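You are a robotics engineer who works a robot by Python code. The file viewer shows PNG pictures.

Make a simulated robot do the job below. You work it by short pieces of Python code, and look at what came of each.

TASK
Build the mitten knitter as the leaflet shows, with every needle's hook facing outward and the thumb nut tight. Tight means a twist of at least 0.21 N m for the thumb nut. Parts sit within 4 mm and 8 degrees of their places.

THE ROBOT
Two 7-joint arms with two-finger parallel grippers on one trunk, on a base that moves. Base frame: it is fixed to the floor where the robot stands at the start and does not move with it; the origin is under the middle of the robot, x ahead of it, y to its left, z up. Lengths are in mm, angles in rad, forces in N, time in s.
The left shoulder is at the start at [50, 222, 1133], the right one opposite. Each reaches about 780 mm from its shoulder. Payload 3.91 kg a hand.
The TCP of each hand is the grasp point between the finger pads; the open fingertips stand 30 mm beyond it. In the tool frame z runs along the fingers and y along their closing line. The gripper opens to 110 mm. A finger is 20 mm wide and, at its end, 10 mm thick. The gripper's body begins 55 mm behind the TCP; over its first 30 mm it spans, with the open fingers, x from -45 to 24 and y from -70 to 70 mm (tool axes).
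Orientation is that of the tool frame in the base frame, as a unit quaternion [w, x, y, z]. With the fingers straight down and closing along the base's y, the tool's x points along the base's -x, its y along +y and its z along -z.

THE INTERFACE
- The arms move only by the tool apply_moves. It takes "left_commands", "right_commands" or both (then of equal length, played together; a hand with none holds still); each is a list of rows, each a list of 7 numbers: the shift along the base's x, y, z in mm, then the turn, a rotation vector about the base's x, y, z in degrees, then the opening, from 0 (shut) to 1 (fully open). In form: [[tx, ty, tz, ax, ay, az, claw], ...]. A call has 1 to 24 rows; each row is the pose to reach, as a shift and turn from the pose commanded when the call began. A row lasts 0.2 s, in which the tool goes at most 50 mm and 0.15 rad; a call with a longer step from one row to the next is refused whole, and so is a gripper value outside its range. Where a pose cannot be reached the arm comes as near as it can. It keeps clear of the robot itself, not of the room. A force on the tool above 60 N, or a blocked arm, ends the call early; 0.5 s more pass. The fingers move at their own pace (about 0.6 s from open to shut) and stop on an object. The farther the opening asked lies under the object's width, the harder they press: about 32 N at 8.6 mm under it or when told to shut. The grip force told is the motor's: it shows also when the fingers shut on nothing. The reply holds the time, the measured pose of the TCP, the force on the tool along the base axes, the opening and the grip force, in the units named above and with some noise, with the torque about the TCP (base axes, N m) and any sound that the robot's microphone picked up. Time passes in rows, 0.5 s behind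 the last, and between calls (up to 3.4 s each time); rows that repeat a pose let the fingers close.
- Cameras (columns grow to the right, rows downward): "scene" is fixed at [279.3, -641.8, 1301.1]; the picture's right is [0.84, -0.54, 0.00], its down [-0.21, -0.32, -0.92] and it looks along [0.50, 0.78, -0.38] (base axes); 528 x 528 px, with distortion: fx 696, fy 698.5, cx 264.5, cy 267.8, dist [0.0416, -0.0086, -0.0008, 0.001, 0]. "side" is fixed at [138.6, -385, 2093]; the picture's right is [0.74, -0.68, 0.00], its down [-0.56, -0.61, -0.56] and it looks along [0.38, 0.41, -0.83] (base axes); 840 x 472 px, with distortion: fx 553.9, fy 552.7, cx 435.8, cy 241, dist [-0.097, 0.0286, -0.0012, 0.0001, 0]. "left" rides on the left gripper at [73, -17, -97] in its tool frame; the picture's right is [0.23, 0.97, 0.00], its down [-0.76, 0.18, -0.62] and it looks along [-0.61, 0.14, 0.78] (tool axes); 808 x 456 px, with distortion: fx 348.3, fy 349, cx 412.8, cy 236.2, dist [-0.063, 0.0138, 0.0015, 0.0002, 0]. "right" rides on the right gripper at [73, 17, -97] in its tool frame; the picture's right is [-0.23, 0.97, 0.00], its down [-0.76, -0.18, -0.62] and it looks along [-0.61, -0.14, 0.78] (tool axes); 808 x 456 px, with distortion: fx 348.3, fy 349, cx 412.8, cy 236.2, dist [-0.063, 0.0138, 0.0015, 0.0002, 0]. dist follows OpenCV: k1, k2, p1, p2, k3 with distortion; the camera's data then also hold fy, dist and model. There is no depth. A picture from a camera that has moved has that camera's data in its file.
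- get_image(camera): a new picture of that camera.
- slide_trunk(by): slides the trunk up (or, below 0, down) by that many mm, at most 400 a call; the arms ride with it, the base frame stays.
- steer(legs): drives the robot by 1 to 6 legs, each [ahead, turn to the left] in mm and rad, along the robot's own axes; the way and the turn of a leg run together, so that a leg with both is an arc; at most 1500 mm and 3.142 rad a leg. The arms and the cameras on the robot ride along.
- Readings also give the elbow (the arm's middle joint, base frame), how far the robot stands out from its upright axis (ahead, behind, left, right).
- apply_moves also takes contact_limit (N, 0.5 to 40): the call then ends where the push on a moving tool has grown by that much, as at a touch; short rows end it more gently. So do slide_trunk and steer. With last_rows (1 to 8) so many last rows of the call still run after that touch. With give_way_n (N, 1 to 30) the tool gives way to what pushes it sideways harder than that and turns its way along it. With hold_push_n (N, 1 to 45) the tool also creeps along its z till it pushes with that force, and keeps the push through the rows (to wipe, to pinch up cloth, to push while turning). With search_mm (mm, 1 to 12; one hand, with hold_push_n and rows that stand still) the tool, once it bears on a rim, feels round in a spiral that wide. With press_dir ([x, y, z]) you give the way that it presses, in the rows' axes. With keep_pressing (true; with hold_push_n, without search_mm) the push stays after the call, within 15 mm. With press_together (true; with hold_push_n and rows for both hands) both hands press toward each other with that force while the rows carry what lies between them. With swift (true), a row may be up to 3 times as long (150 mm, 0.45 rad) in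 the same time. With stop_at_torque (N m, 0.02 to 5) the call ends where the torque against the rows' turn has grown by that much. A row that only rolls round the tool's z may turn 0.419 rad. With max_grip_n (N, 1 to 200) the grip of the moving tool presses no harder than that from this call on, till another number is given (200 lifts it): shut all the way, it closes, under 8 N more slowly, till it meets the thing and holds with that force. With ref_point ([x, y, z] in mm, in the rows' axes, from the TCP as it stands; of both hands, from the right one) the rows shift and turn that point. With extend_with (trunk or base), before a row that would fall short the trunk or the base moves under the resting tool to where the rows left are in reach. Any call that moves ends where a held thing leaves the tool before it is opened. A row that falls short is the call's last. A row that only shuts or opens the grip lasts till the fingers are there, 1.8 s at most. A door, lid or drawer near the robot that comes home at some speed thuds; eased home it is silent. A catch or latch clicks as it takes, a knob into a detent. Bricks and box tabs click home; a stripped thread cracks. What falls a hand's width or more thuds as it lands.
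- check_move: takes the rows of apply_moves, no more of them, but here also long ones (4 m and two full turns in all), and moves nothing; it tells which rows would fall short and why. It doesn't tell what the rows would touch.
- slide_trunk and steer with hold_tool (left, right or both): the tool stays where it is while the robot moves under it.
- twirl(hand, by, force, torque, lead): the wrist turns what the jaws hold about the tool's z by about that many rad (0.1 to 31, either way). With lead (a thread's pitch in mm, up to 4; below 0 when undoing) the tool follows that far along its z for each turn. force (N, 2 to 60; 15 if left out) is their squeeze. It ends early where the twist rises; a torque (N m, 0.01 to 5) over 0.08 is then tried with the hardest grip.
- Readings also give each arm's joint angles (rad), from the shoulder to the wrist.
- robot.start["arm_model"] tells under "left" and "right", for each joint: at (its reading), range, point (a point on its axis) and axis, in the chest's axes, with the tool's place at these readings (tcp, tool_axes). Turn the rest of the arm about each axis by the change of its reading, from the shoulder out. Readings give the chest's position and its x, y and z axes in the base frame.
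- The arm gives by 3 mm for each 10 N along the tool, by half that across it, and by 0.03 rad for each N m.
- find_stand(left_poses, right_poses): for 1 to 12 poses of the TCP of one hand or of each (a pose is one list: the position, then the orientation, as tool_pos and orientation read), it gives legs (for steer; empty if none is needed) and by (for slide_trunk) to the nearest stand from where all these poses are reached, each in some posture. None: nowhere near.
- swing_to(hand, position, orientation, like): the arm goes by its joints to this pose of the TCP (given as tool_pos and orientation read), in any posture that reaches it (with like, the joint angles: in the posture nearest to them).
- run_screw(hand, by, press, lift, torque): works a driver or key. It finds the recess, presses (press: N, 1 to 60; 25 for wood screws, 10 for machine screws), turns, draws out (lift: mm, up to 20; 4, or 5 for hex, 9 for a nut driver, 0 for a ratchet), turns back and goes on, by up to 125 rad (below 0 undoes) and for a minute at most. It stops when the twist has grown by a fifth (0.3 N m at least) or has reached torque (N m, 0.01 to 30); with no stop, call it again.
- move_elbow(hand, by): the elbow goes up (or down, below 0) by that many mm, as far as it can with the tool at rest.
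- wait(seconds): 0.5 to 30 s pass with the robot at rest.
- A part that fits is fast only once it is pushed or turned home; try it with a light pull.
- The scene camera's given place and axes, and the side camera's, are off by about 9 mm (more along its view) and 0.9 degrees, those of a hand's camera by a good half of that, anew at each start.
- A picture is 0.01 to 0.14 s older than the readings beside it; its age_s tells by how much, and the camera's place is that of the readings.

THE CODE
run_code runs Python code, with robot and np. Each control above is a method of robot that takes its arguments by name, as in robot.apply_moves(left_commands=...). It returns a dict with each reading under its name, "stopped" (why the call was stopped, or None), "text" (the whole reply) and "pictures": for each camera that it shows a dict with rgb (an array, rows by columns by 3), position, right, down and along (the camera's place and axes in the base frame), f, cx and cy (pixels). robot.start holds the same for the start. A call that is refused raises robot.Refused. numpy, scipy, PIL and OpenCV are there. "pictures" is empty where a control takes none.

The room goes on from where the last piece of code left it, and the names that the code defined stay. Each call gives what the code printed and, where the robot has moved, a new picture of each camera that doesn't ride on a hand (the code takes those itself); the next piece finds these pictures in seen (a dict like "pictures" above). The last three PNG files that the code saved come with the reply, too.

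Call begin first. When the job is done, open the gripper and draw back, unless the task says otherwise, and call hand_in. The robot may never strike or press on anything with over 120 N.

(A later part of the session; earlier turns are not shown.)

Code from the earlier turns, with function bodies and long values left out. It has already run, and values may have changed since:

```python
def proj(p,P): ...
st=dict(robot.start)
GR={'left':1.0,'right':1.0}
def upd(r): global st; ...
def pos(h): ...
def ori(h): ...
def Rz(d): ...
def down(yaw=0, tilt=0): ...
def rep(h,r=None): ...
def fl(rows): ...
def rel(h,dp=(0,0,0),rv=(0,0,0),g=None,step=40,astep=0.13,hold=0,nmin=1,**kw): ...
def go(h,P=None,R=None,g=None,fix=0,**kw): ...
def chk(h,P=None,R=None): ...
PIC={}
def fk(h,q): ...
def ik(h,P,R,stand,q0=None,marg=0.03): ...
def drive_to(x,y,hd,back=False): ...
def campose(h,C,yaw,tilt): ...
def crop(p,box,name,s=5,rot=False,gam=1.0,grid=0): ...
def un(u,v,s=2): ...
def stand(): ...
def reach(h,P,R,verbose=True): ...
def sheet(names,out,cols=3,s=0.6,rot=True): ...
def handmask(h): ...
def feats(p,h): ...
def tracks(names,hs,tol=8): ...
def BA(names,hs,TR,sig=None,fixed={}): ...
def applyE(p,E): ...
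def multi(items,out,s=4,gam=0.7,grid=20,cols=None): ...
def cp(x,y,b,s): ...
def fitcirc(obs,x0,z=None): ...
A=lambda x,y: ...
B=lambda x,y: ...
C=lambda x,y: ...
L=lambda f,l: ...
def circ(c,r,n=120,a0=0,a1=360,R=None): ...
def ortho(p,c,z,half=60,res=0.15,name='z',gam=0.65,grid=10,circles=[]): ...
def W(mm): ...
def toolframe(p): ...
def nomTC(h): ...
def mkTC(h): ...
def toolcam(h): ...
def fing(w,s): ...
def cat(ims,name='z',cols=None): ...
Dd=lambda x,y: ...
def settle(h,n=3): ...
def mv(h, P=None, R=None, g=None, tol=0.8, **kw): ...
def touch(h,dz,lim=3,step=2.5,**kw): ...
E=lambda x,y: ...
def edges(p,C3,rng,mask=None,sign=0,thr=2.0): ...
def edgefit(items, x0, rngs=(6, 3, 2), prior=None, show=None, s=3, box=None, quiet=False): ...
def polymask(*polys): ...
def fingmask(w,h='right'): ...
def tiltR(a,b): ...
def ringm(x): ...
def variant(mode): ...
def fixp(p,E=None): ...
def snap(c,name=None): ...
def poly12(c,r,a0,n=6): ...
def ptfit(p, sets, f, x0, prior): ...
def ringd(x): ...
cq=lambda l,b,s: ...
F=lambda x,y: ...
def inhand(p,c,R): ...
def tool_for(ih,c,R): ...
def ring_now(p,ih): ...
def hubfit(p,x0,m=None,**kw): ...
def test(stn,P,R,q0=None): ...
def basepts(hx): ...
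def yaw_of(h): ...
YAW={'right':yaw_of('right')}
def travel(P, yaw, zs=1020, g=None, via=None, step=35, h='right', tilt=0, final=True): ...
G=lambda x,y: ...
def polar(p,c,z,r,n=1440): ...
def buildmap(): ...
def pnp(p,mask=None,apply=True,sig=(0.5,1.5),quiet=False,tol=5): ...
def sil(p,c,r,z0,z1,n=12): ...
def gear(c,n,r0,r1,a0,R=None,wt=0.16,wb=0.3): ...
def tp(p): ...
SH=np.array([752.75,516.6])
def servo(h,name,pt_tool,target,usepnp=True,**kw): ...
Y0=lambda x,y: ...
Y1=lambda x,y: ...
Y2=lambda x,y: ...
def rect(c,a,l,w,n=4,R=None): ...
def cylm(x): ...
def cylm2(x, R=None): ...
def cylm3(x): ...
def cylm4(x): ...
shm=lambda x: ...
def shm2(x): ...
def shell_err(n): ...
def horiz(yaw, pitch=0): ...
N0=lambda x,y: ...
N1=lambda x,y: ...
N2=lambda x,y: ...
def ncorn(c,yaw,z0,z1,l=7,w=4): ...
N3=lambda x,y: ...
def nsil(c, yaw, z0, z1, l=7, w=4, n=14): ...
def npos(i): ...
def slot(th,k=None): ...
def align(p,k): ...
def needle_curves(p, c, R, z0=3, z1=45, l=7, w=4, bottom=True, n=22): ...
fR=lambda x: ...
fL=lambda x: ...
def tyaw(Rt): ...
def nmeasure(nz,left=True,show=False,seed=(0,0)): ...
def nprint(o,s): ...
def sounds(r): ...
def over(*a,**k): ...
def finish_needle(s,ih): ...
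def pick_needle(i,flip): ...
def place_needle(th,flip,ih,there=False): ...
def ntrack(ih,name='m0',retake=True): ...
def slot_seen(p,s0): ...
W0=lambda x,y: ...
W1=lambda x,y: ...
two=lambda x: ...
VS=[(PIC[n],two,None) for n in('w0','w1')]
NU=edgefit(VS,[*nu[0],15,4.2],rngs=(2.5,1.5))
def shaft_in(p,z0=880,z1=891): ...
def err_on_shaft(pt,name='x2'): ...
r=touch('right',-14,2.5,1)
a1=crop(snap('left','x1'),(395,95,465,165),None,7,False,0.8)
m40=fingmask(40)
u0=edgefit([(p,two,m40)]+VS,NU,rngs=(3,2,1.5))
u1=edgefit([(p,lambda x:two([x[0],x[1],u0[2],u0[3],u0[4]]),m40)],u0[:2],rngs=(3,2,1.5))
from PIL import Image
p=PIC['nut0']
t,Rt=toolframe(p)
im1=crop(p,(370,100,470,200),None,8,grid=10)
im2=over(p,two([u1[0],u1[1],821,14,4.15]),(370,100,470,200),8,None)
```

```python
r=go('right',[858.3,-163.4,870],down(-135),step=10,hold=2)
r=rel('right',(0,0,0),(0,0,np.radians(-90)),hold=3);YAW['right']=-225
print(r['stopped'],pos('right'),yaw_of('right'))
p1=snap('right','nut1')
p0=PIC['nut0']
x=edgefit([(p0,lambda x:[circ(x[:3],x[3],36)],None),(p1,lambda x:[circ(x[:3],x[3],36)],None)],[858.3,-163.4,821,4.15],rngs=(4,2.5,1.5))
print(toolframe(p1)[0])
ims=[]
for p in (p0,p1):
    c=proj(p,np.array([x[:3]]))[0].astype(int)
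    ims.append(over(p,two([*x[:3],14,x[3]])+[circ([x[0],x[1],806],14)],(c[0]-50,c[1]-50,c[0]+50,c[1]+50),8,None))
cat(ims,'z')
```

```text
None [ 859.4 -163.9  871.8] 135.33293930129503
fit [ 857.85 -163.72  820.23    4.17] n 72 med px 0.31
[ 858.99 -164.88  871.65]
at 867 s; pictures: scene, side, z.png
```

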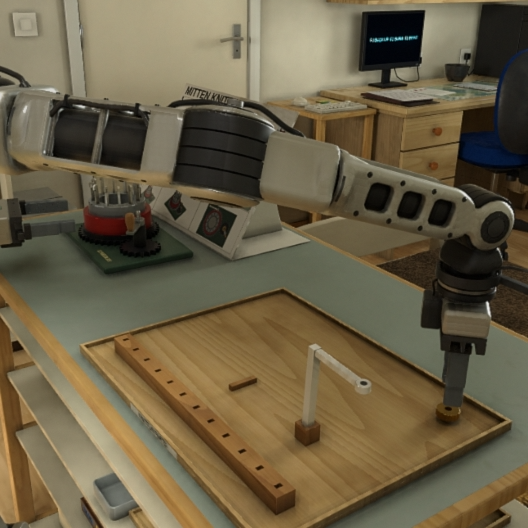

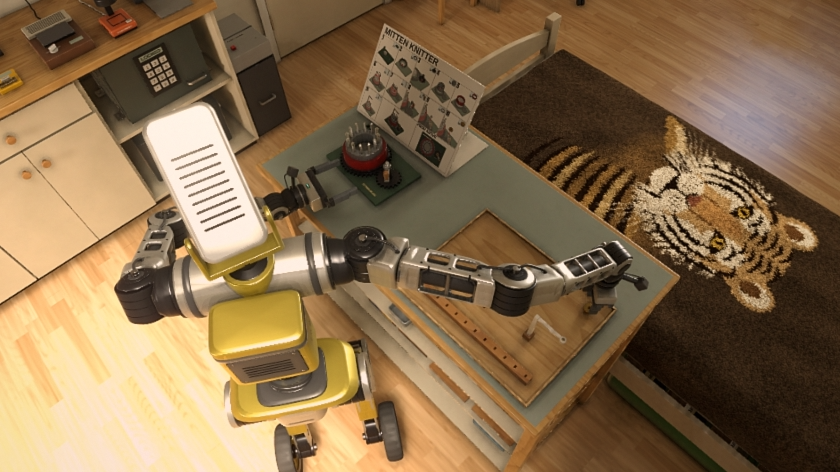

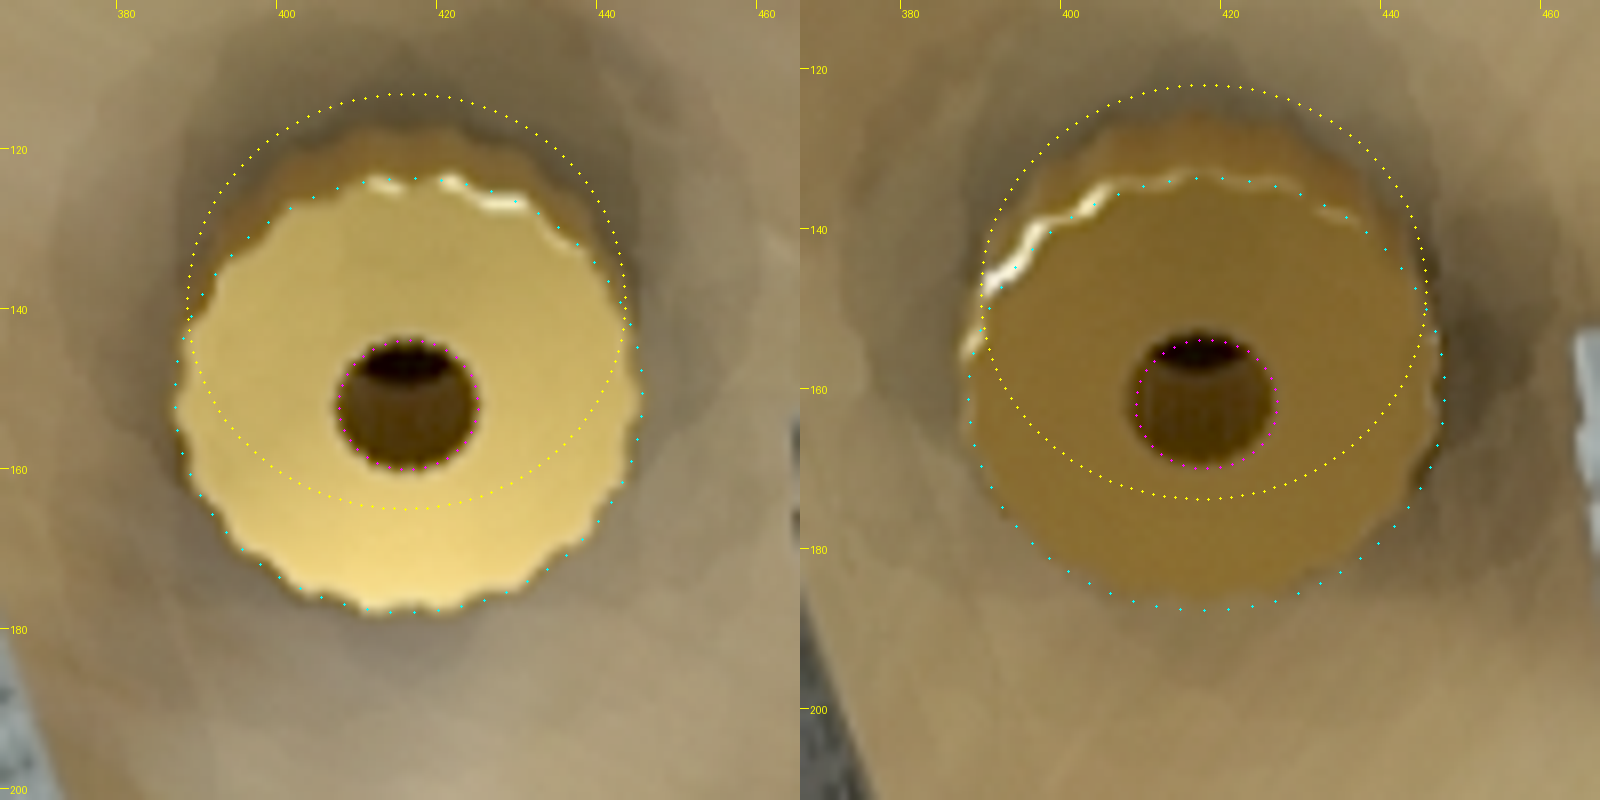

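```python
NUT=x.copy()
cat([crop(seen['scene'],(420,380,480,440),None,12,gam=0.7)],'z')
print([k for k in PIC])
```

```text
['right', 'L0', 'L1', 'L2', 'L3', 'L4', 'B0', 'c0', 'c1', 'c2', 'c3', 'c4', 'c5', 'c6', 'c7', 'c8', 'c9', 't0', 't1', 't2', 't3', 'r0', 'r1', 'r2', 'r3', 'r4', 's4', 'r5', 'r6', 'r7', 'r8', 'b1', 'b2', 'b3', 'b4', 'b5', 'p0', 'p1', 'p2', 'p3', 'p4', 'p5', 'p6', 'p7', 'y0', 'y1', 'y2', 'y3', 'y4', 'y5', 'y6', 'y7', 'y8', 'k0', 'k1', 'h0', 'h1', 'h2', 'h3', 'h4', 'h5', 'h6', 'h7', 'k2', 'scene', 'o0', 'n0', 'n1', 'n2', 'n3', 'n4', 'n5', 'n6', 'm0', 'm1', 'o1', 'w0', 'w1', 'w2', 'w3', 'w4', 'w5', 'x0', 'x1', 'x2', 'x3', 'x4', 'x5', 'v0', 'v1', 'v2', 'v3', 'v4', 'u0', 'nut0', 'nut1']
at 867 s; pictures: z.png
```

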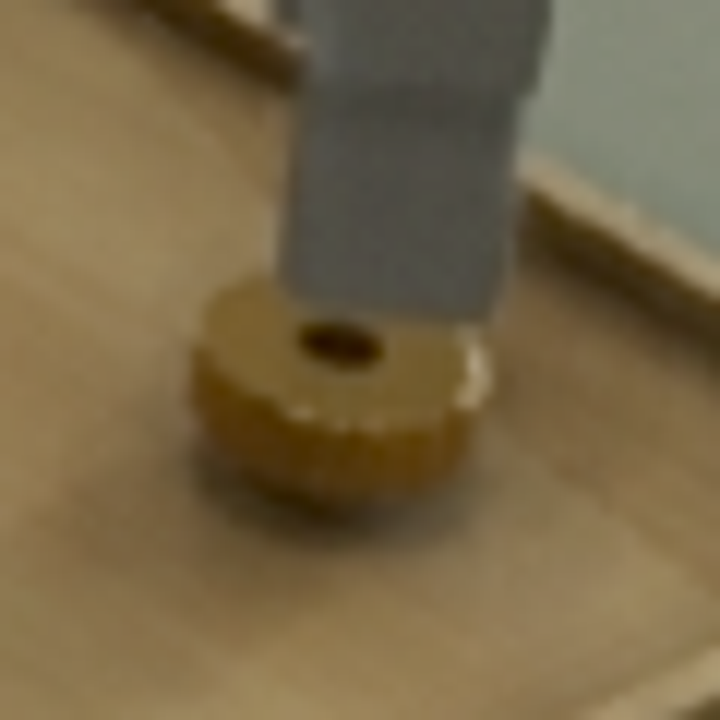

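```python
def nut_in_tool(name,ztop=820.2,guess=None,show=True):
    p=snap('right',name);t,Rt=toolframe(p)
    g=NUT[:2] if guess is None else guess
    x=edgefit([(p,lambda x:[circ([x[0],x[1],ztop],4.17,36)],None)],g,rngs=(5,3,1.5),quiet=True)
    c=np.r_[x,ztop];ct=Rt.inv().apply(c-t)
    print('nut',c,'tool',t,'in tool',ct,'axis',Rt.apply([0,0,1]).round(4))
    if show:
        u=proj(p,np.array([c]))[0].astype(int);over(p,two([*c,14,4.17]),(u[0]-70,u[1]-55,u[0]+70,u[1]+55),7,'z')
    return c,ct,Rt
t,Rt=toolframe(p1)
r=rel('right',(NUT[0]-t[0],NUT[1]-t[1],852-t[2]),(down(-225)*ori('right').inv()).as_rotvec(),step=8,hold=3,contact_limit=4)
print(r['stopped'])
c,ct,Rt=nut_in_tool('nut2')
```

```text
None
nut [ 857.82 -163.17  820.2 ] tool [ 857.25 -163.11  851.33] in tool [ 0.5  -0.46 31.13] axis [-0. -0. -1.]
box (np.int64(346), np.int64(125), np.int64(486), np.int64(235)) s 7
at 868 s; pictures: scene, side, z.png
```

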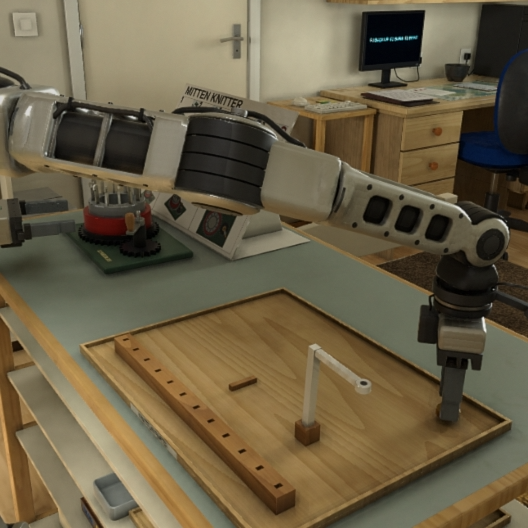

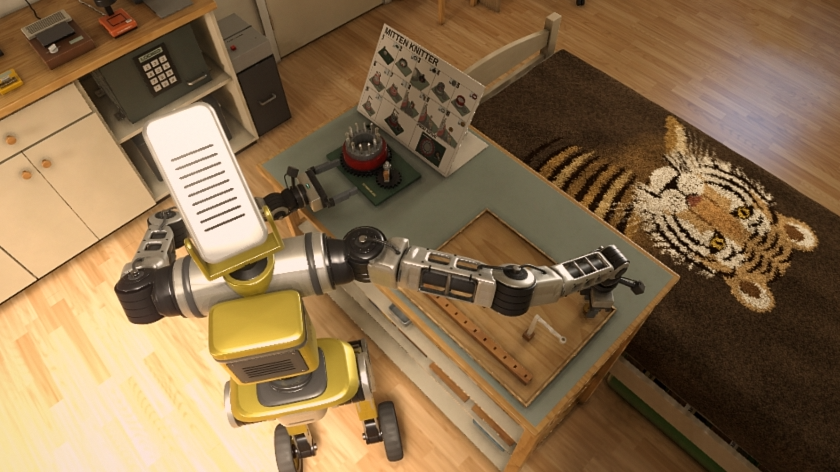

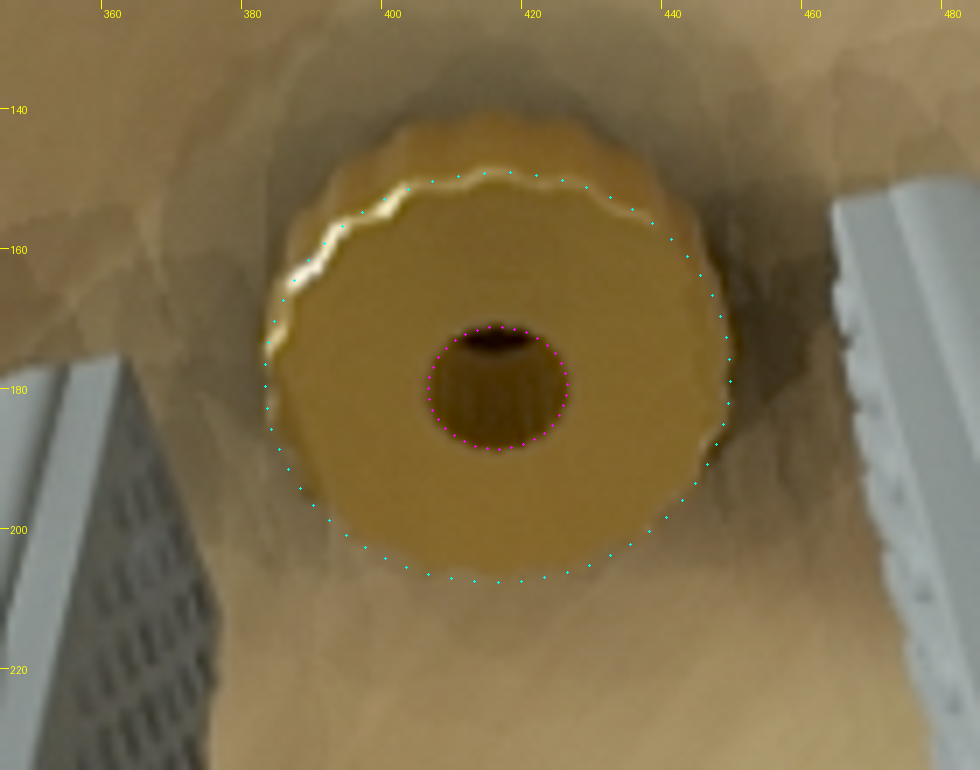

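```python
d=Rt.apply([ct[0],ct[1],0]);t,_=toolframe(PIC['nut2'])
r=rel('right',(d[0],d[1],839.5-t[2]),step=4,hold=3,contact_limit=4);print(r['stopped'])
c,ct,Rt=nut_in_tool('nut3',show=False)
if abs(ct[0])>0.5:
    d=Rt.apply([ct[0],ct[1],0]);r=rel('right',(d[0],d[1],0),hold=3,contact_limit=4)
    c,ct,Rt=nut_in_tool('nut3',show=False)
r=rel('right',g=0,hold=6,max_grip_n=20)
print(r['text'])
c,ct,Rt=nut_in_tool('nut4')
```

```text
None
nut [ 858.25 -162.91  820.2 ] tool [ 858.24 -162.64  840.86] in tool [ 0.23  0.12 20.66] axis [-0. -0. -1.]
time_s: 871.8
left_tool_pos: [609.0, 555.3, 895.6]
left_orientation: [0.074, 0.705, -0.074, 0.701]
left_wrist_force: [0.1, -0.1, -0.3]
left_mean force: [0.08, 0.15, -0.05]
left_torque: [-0.01, 0.01, -0.02]
left_gripper_width: 110.0
left_gripper_force: 0.0
left_joint angles: [1.108, 0.14, -1.772, 1.248, -2.046, -0.372, 0.091]
left_elbow: [158.2, 621.6, 1010.8]
right_tool_pos: [857.0, -161.7, 841.3]
right_orientation: [-0.002, 0.924, -0.383, -0.002]
right_wrist_force: [0.4, -0.2, -1.1]
right_mean force: [-0.07, -0.06, 0.16]
right_torque: [0.01, 0.0, -0.03]
right_gripper_width: 27.0
right_gripper_force: 18.6
right_joint angles: [1.62, 2.103, -2.082, 0.878, -1.272, 1.199, 0.564]
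right_elbow: [597.6, -84.4, 1128.8]
right joints allow a turn about the tool's z of: [2.443, -3.491]
trunk travel left (down, up): [-390.0, 92.0]
robot x, y, heading: [219.6, 228.6, 1.055]
stands out: [550.0, 293.0, 311.0, 845.0]
chest position: [216.2, 229.0, 1146.2]
chest axes: [[0.4946, 0.8691, 0.0], [-0.8691, 0.4946, 0.0], [0.0, 0.0, 1.0]]
nut [ 857.66 -162.37  820.2 ] tool [ 857.53 -162.42  840.9 ] in tool [ 0.13 -0.04 20.7 ] axis [ 0.    0.01 -1.  ]
box (np.int64(348), np.int64(138), np.int64(488), np.int64(248)) s 7
at 872 s; pictures: scene, side, z.png
```

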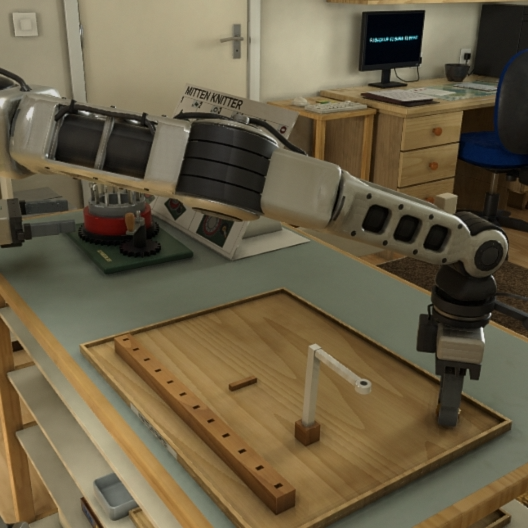

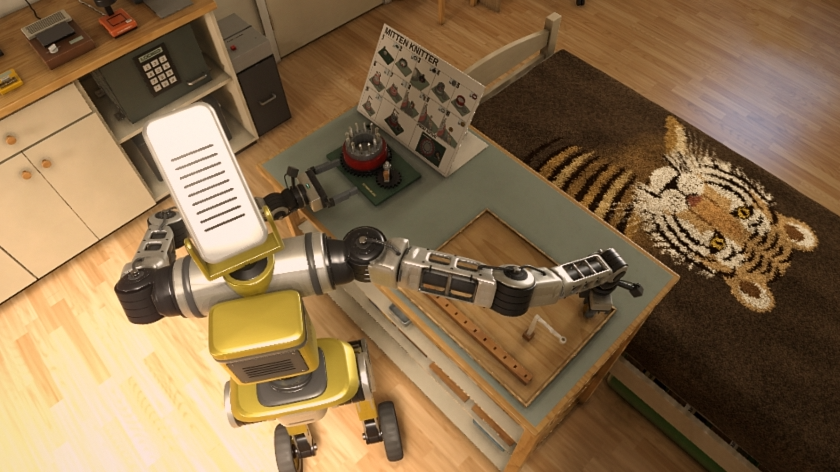

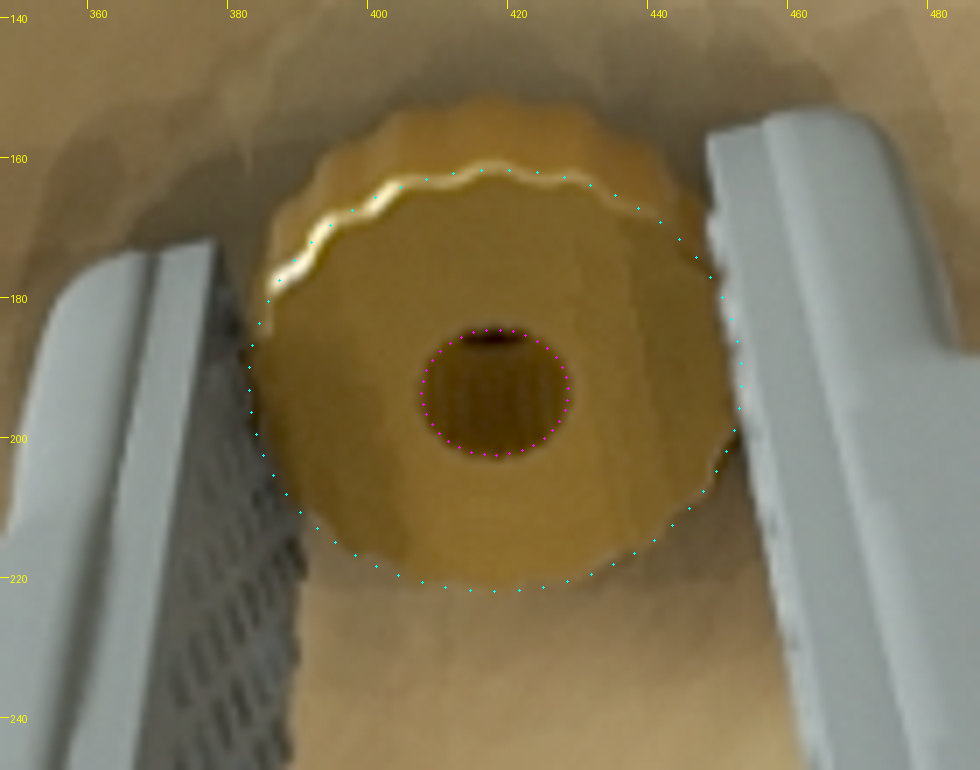

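```python
NT=ct.copy()
r=rel('right',(0,0,30),step=10,hold=1);print(r['stopped'],st['right_gripper_width'])
r=travel([SH[0],SH[1],945],-8,zs=1010,via=[(820,-50),(780,330)])
print(r['stopped'],pos('right'),st['right_gripper_width'])
pr=snap('right','nut5');pl=snap('left','nut6')
pnp(pr);pnp(pl,handmask('left'),sig=(1,2))
print(toolframe(pr)[0],toolframe(pr)[1].apply([0,0,1]))
Image.fromarray(pr['rgb']).resize((1616,912),Image.BICUBIC).save('a.png')
Image.fromarray(pl['rgb']).resize((1616,912),Image.BICUBIC).save('b.png')
```

```text
None 27.0
None [754.8 518.5 944.8] 27.0
pnp n 43 / 54 med 0.26 shift [-0.49 -0.07 -0.14] mrad [-1.64  0.82  0.54]
pnp n 110 / 115 med 0.24 shift [ 1.31  0.36 -0.12] mrad [ 1.87 -0.23  0.06]
[754.19 517.97 944.24] [-0. -0. -1.]
at 883 s; pictures: scene, side, a.png, b.png
```

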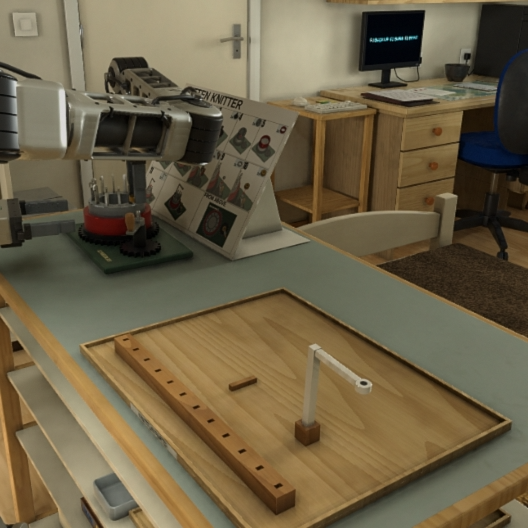

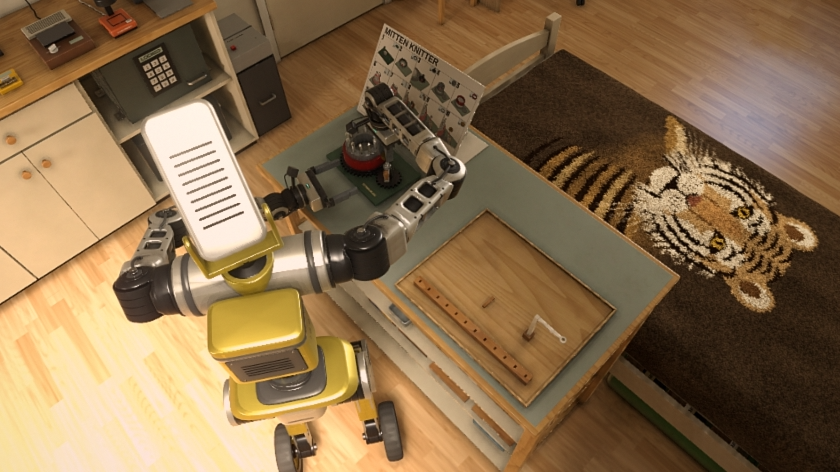

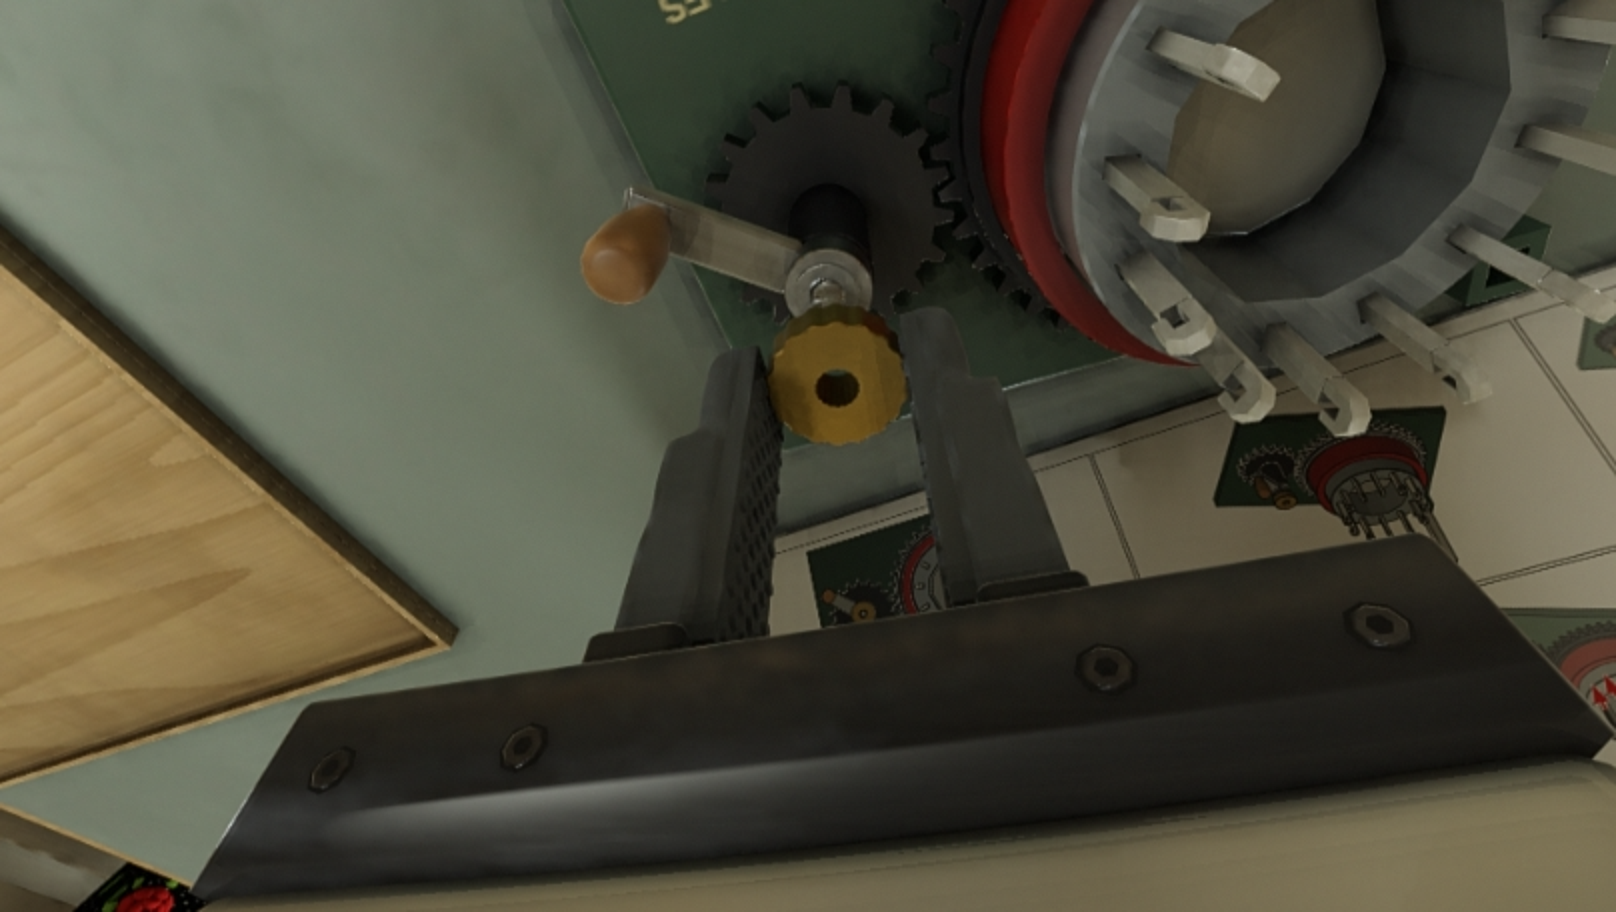

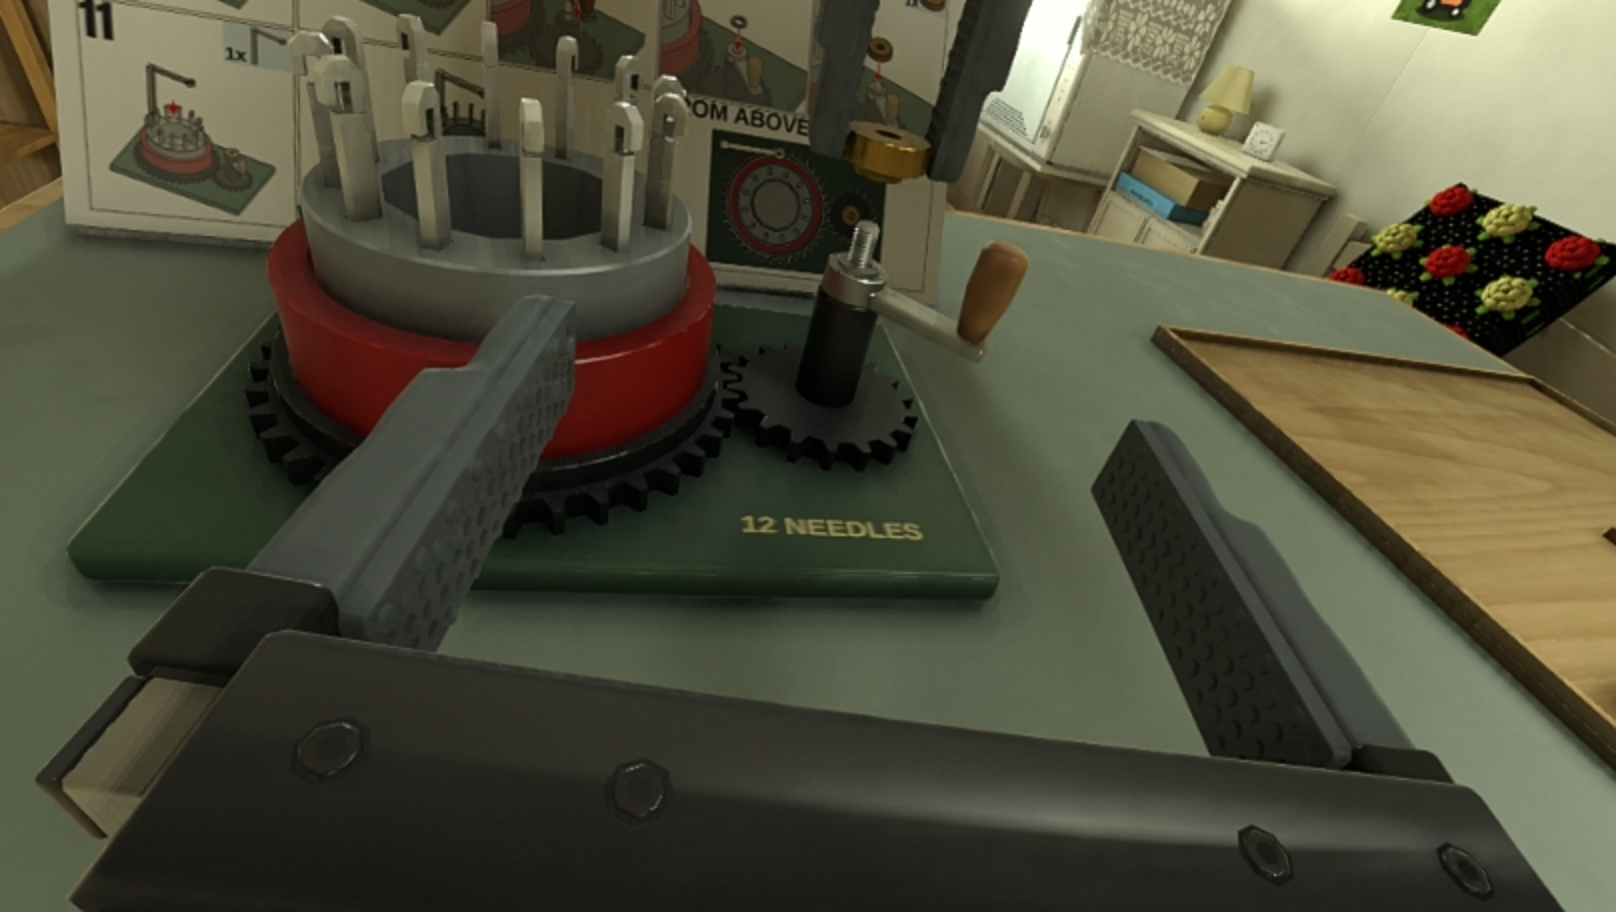

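```python
t,Rt=toolframe(pr);c=t+Rt.apply(NT)
xn=edgefit([(pr,lambda x:[circ(x[:3],4.17,36)],None),(pl,lambda x:[circ(x[:3],4.17,36)],None)],c,rngs=(2.5,1.5,1.2))
print('pred',c,'in tool',Rt.inv().apply(xn-t))
def nutc(x): return [circ(x[:3],4.17,24),circ(x[:3],14,60),circ(x[:3]-np.array([0,0,9]),14,60),circ(x[:3]-np.array([0,0,14]),9,40)]
shc=[circ([*SH,893.9],3.2,24),circ([*SH,879.4],8,36),circ([*SH,877.7],10.85,40),circ([722,483,900],9,30)]
cat([over(pl,nutc(xn)+shc,(395,30,525,190),6,None),over(pr,nutc(xn)+shc,(285,80,470,240),6,None)],'z')
```

```text
fit [754.34 517.7  923.14] n 70 med px 0.19
pred [754.03 517.85 923.54] in tool [-0.2  -0.15 21.11]
at 883 s; pictures: z.png
```

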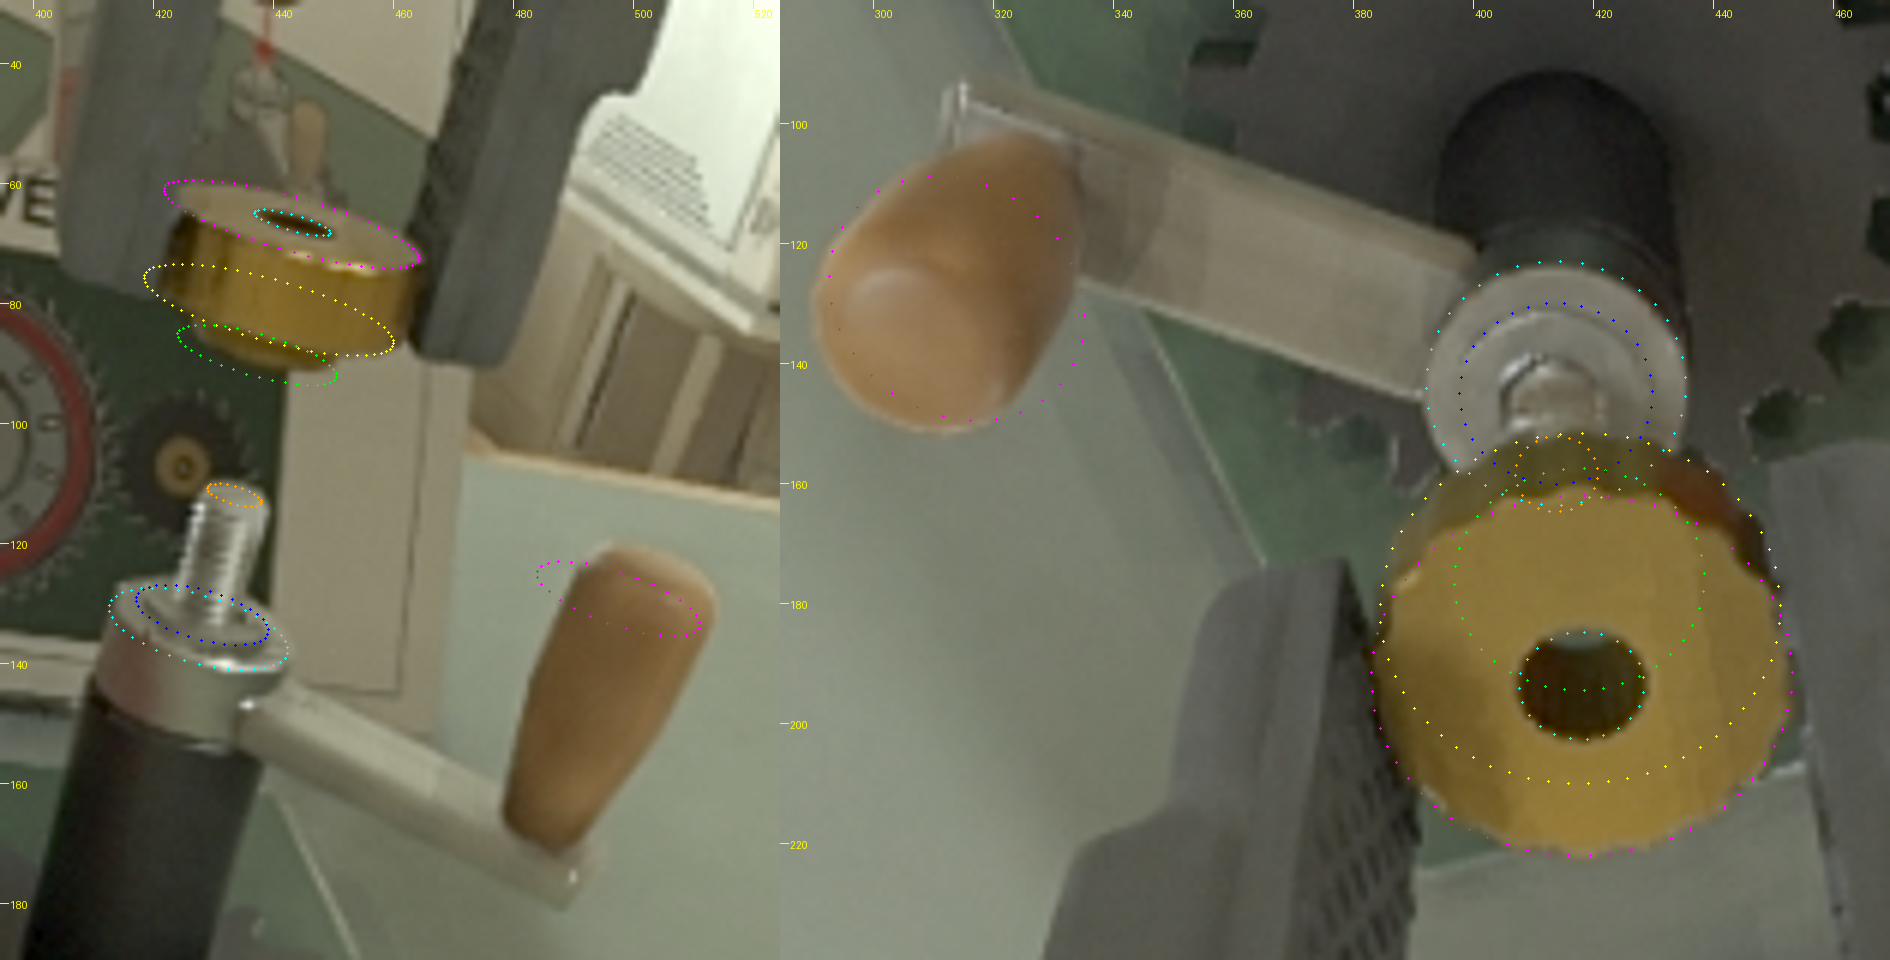

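```python
NT=np.array([-0.1,-0.1,21.0]);NB=NT+[0,0,13]
d=np.r_[SH,893.9+4]-(t+Rt.apply(NB))
rv=(down(-8)*Rt.inv()).as_rotvec();print(d,rv)
r=rel('right',d,rv,step=4,hold=3,contact_limit=3);print(r['stopped'])
pr=snap('right','nut5');pl=snap('left','nut6')
pnp(pr);pnp(pl,handmask('left'),sig=(1,2))
t,Rt=toolframe(pr);c=t+Rt.apply(NT)
xn=edgefit([(pr,lambda x:[circ(x[:3],4.17,36)],None),(pl,lambda x:[circ(x[:3],4.17,36)],None)],c,rngs=(2.5,1.5,1.2));print(c,Rt.apply([0,0,1]).round(4).tolist())
acc=np.mean([robot.get_image(camera='left')['pictures']['left']['rgb'].astype(float) for i in range(4)],0).astype(np.uint8)
cat([crop(acc,(405,70,470,150),None,12,grid=10)],'z')
zz=np.arange(880,894,0.05)
dirn=pl['position'][:2]-np.array(SH);dirn/=np.linalg.norm(dirn)
from scipy.ndimage import map_coordinates
g=acc.mean(2)
for a in(-40,0,40):
    dd=Rz(a).apply([*dirn,0])[:2] if hasattr(Rz(a),'apply') else dirn
    uv=proj(pl,np.c_[np.tile(np.array(SH)+4*dd,(len(zz),1)),zz]);s=map_coordinates(g,[uv[:,1],uv[:,0]],order=3)
    s=s-np.polyval(np.polyfit(zz-887,s,3),zz-887);ps=np.arange(0.8,3.5,0.02)
    A=[abs((s*np.hanning(len(s))*np.exp(2j*np.pi*zz/q)).sum()) for q in ps];print(a,ps[np.argmax(A)],max(A))
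```

```text
[ -1.47  -1.1  -12.35] [ 0. -0.  0.]
None
pnp n 28 / 39 med 0.32 shift [-0.52  0.24  0.39] mrad [-0.17 -0.1   2.1 ]
pnp n 121 / 127 med 0.18 shift [ 1.3   0.25 -0.12] mrad [ 2.08 -0.29  0.22]
fit [752.87 514.88 910.9 ] n 69 med px 0.19
[752.71 515.   911.14] [0.0023, 0.0021, -1.0]
-40 3.120000000000002 385.32314193360025
0 1.6600000000000008 357.4655839041676
40 1.7400000000000009 269.2836938502712
at 885 s; pictures: scene, side, z.png
```

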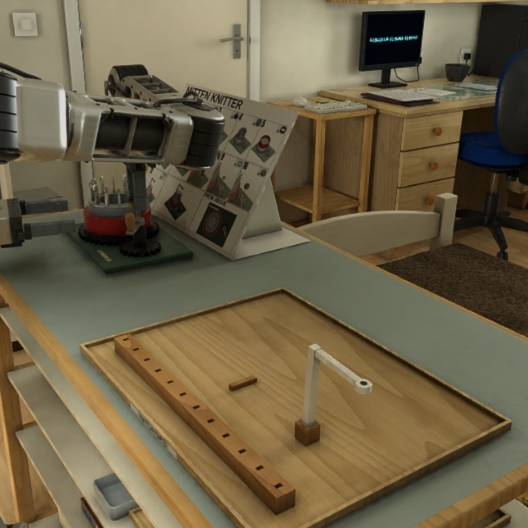

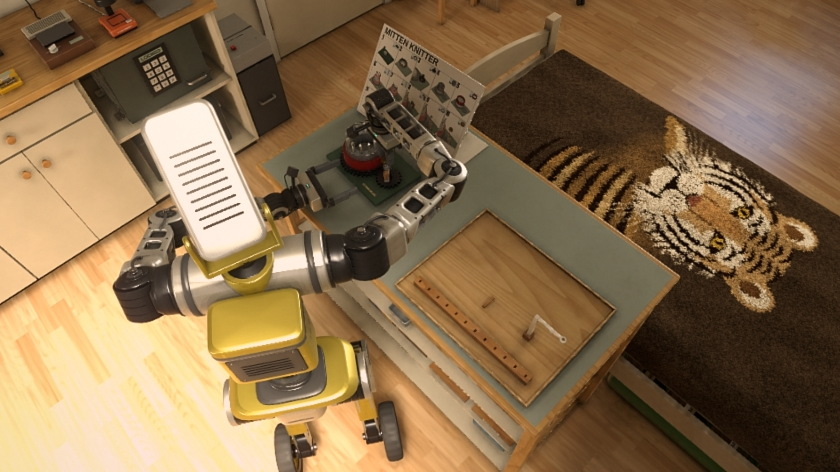

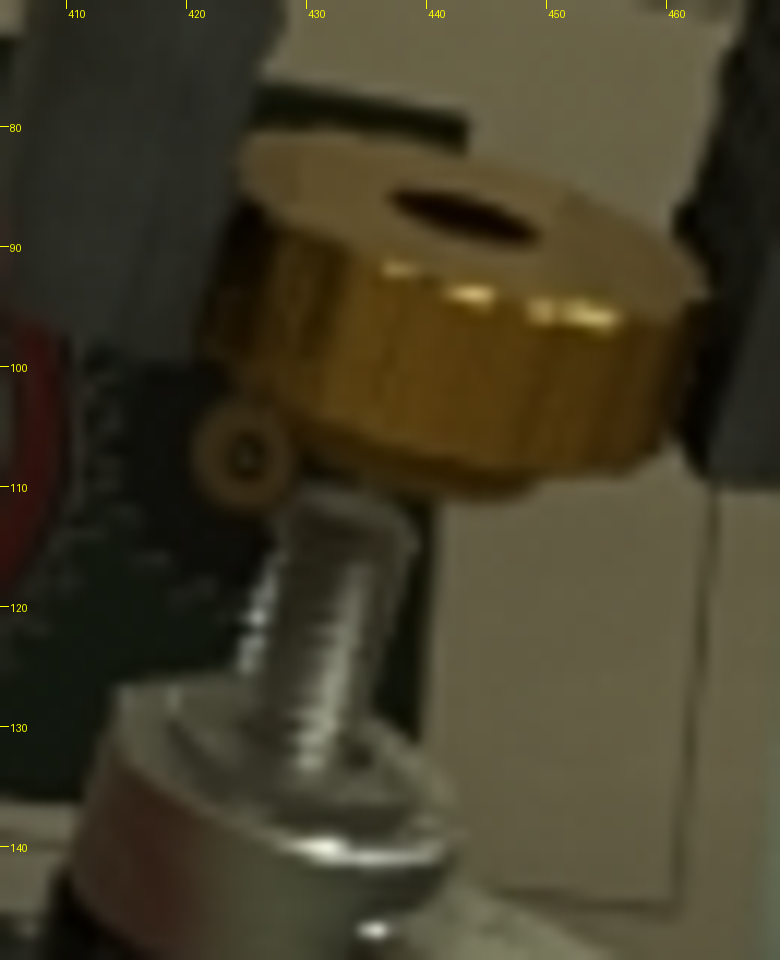

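```python
def nutpos(show=False,guess=None):
    global pr,pl
    pr=snap('right','nut5');pl=snap('left','nut6')
    import io,contextlib
    with contextlib.redirect_stdout(io.StringIO()):
        pnp(pl,handmask('left'),sig=(1,2))
        try: pnp(pr)
        except Exception as e: pass
    t,Rt=toolframe(pr);c=t+Rt.apply(NT) if guess is None else np.array(guess)
    xn=edgefit([(pr,lambda x:[circ(x[:3],4.17,36)],None),(pl,lambda x:[circ(x[:3],4.17,36)],None)],c,rngs=(2.5,1.5,1.2),quiet=True)
    print('nut top',xn,'pred',c,'err',np.array(SH)-xn[:2],'axis',Rt.apply([0,0,1]).round(4).tolist())
    if show: cat([over(pl,nutc(xn)[:3]+shc[:3],(395,60,525,170),6,None),over(pr,nutc(xn)[:3]+shc[:3],(340,120,490,240),6,None)],'z')
    return xn
for i in range(4):
    e=np.array(SH)-xn[:2]
    if np.linalg.norm(e)<0.4:break
    assert np.linalg.norm(e)<4
    r=rel('right',(e[0],e[1],0),hold=3)
    xn=nutpos()
if np.linalg.norm(np.array(SH)-xn[:2])<0.6:
    r=touch('right',-9,lim=3,step=1.0);print(r['stopped'],st['right_wrist_force'],pos('right'))
    xn=nutpos(True)
```

```text
nut top [752.04 516.37 910.85] pred [752.24 516.33 910.49] err [0.71 0.23] axis [0.0043, 0.0029, -1.0]
nut top [752.92 517.47 910.71] pred [752.95 517.52 910.63] err [-0.17 -0.87] axis [0.0037, 0.0011, -1.0]
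nut top [752.92 515.35 910.54] pred [752.8  515.41 910.69] err [-0.17  1.25] axis [0.0031, 0.0022, -1.0]
nut top [752.57 517.11 911.31] pred [752.66 517.14 911.15] err [ 0.18 -0.51] axis [0.0043, 0.0017, -1.0]
None [1.8, -0.5, 0.6] [752.6 515.7 922.5]
nut top [753.17 516.62 901.99] pred [753.33 516.63 901.79] err [-0.42 -0.02] axis [0.0062, 0.0017, -1.0]
at 891 s; pictures: scene, side, z.png
```

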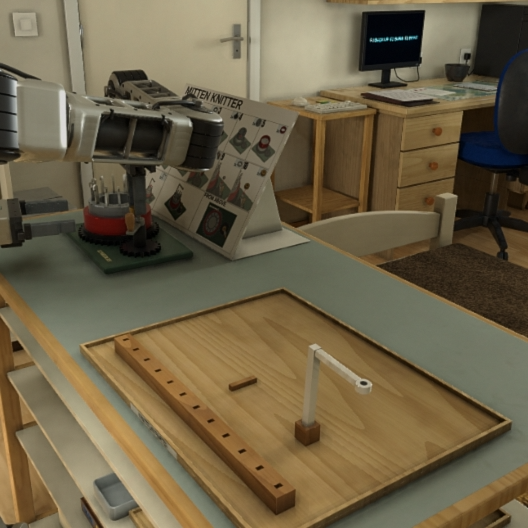

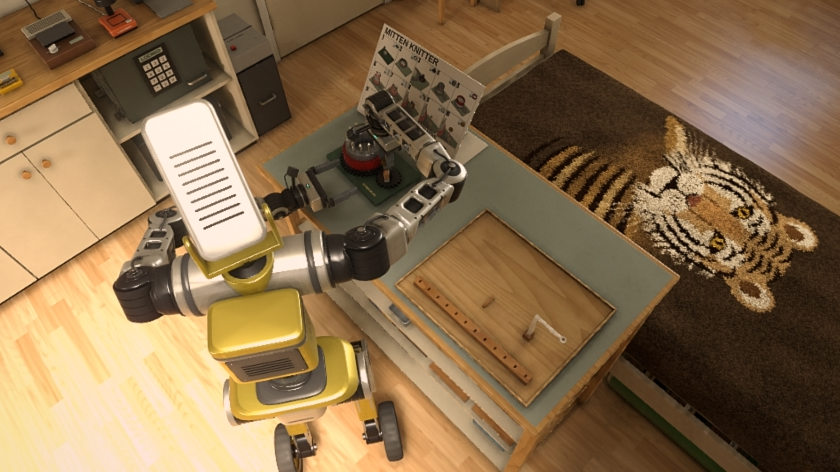

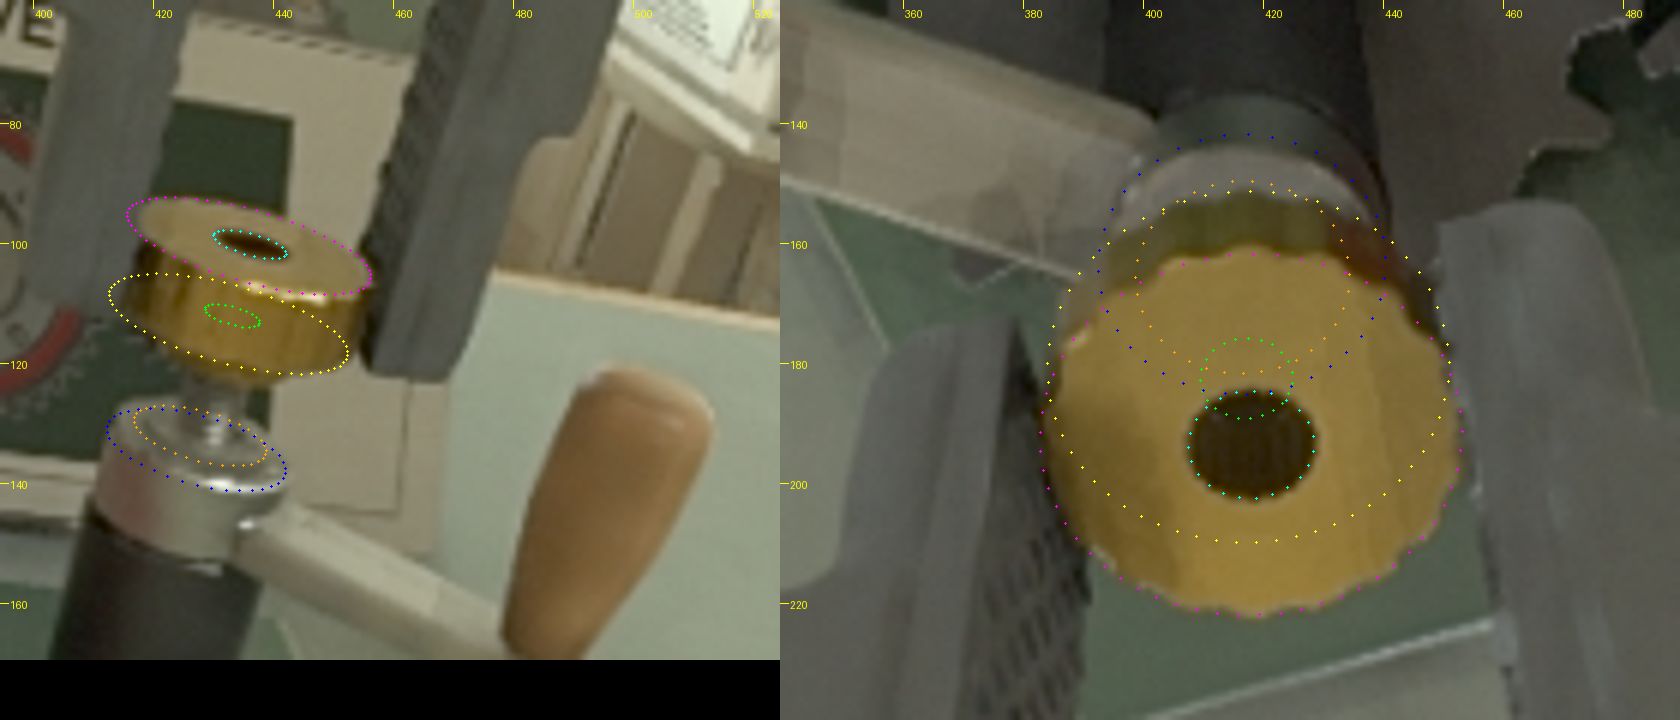

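```python
r=touch('right',-6,lim=2.5,step=0.7);print(r['stopped'],st['right_wrist_force'],pos('right'))
r=upd(robot.wait(seconds=1));print(st['right_mean force'],st['right_torque'])
xn=nutpos(True)
print([l for l in r['text'].split('\n') if 'allow' in l])
```

```text
stopped in row 9 (right hand): the force on the tool changed by as much as was asked; the commanded pose now lies on the row's line, as far along as the tool got [2.2, -1.7, 1.1] [752.3 517.3 918. ]
[2.67, -1.49, 1.06] [-0.05, -0.06, -0.02]
nut top [753.16 516.86 897.37] pred [753.36 516.82 896.99] err [-0.41 -0.26] axis [0.0077, 0.0009, -1.0]
[]
at 894 s; pictures: scene, side, z.png
```

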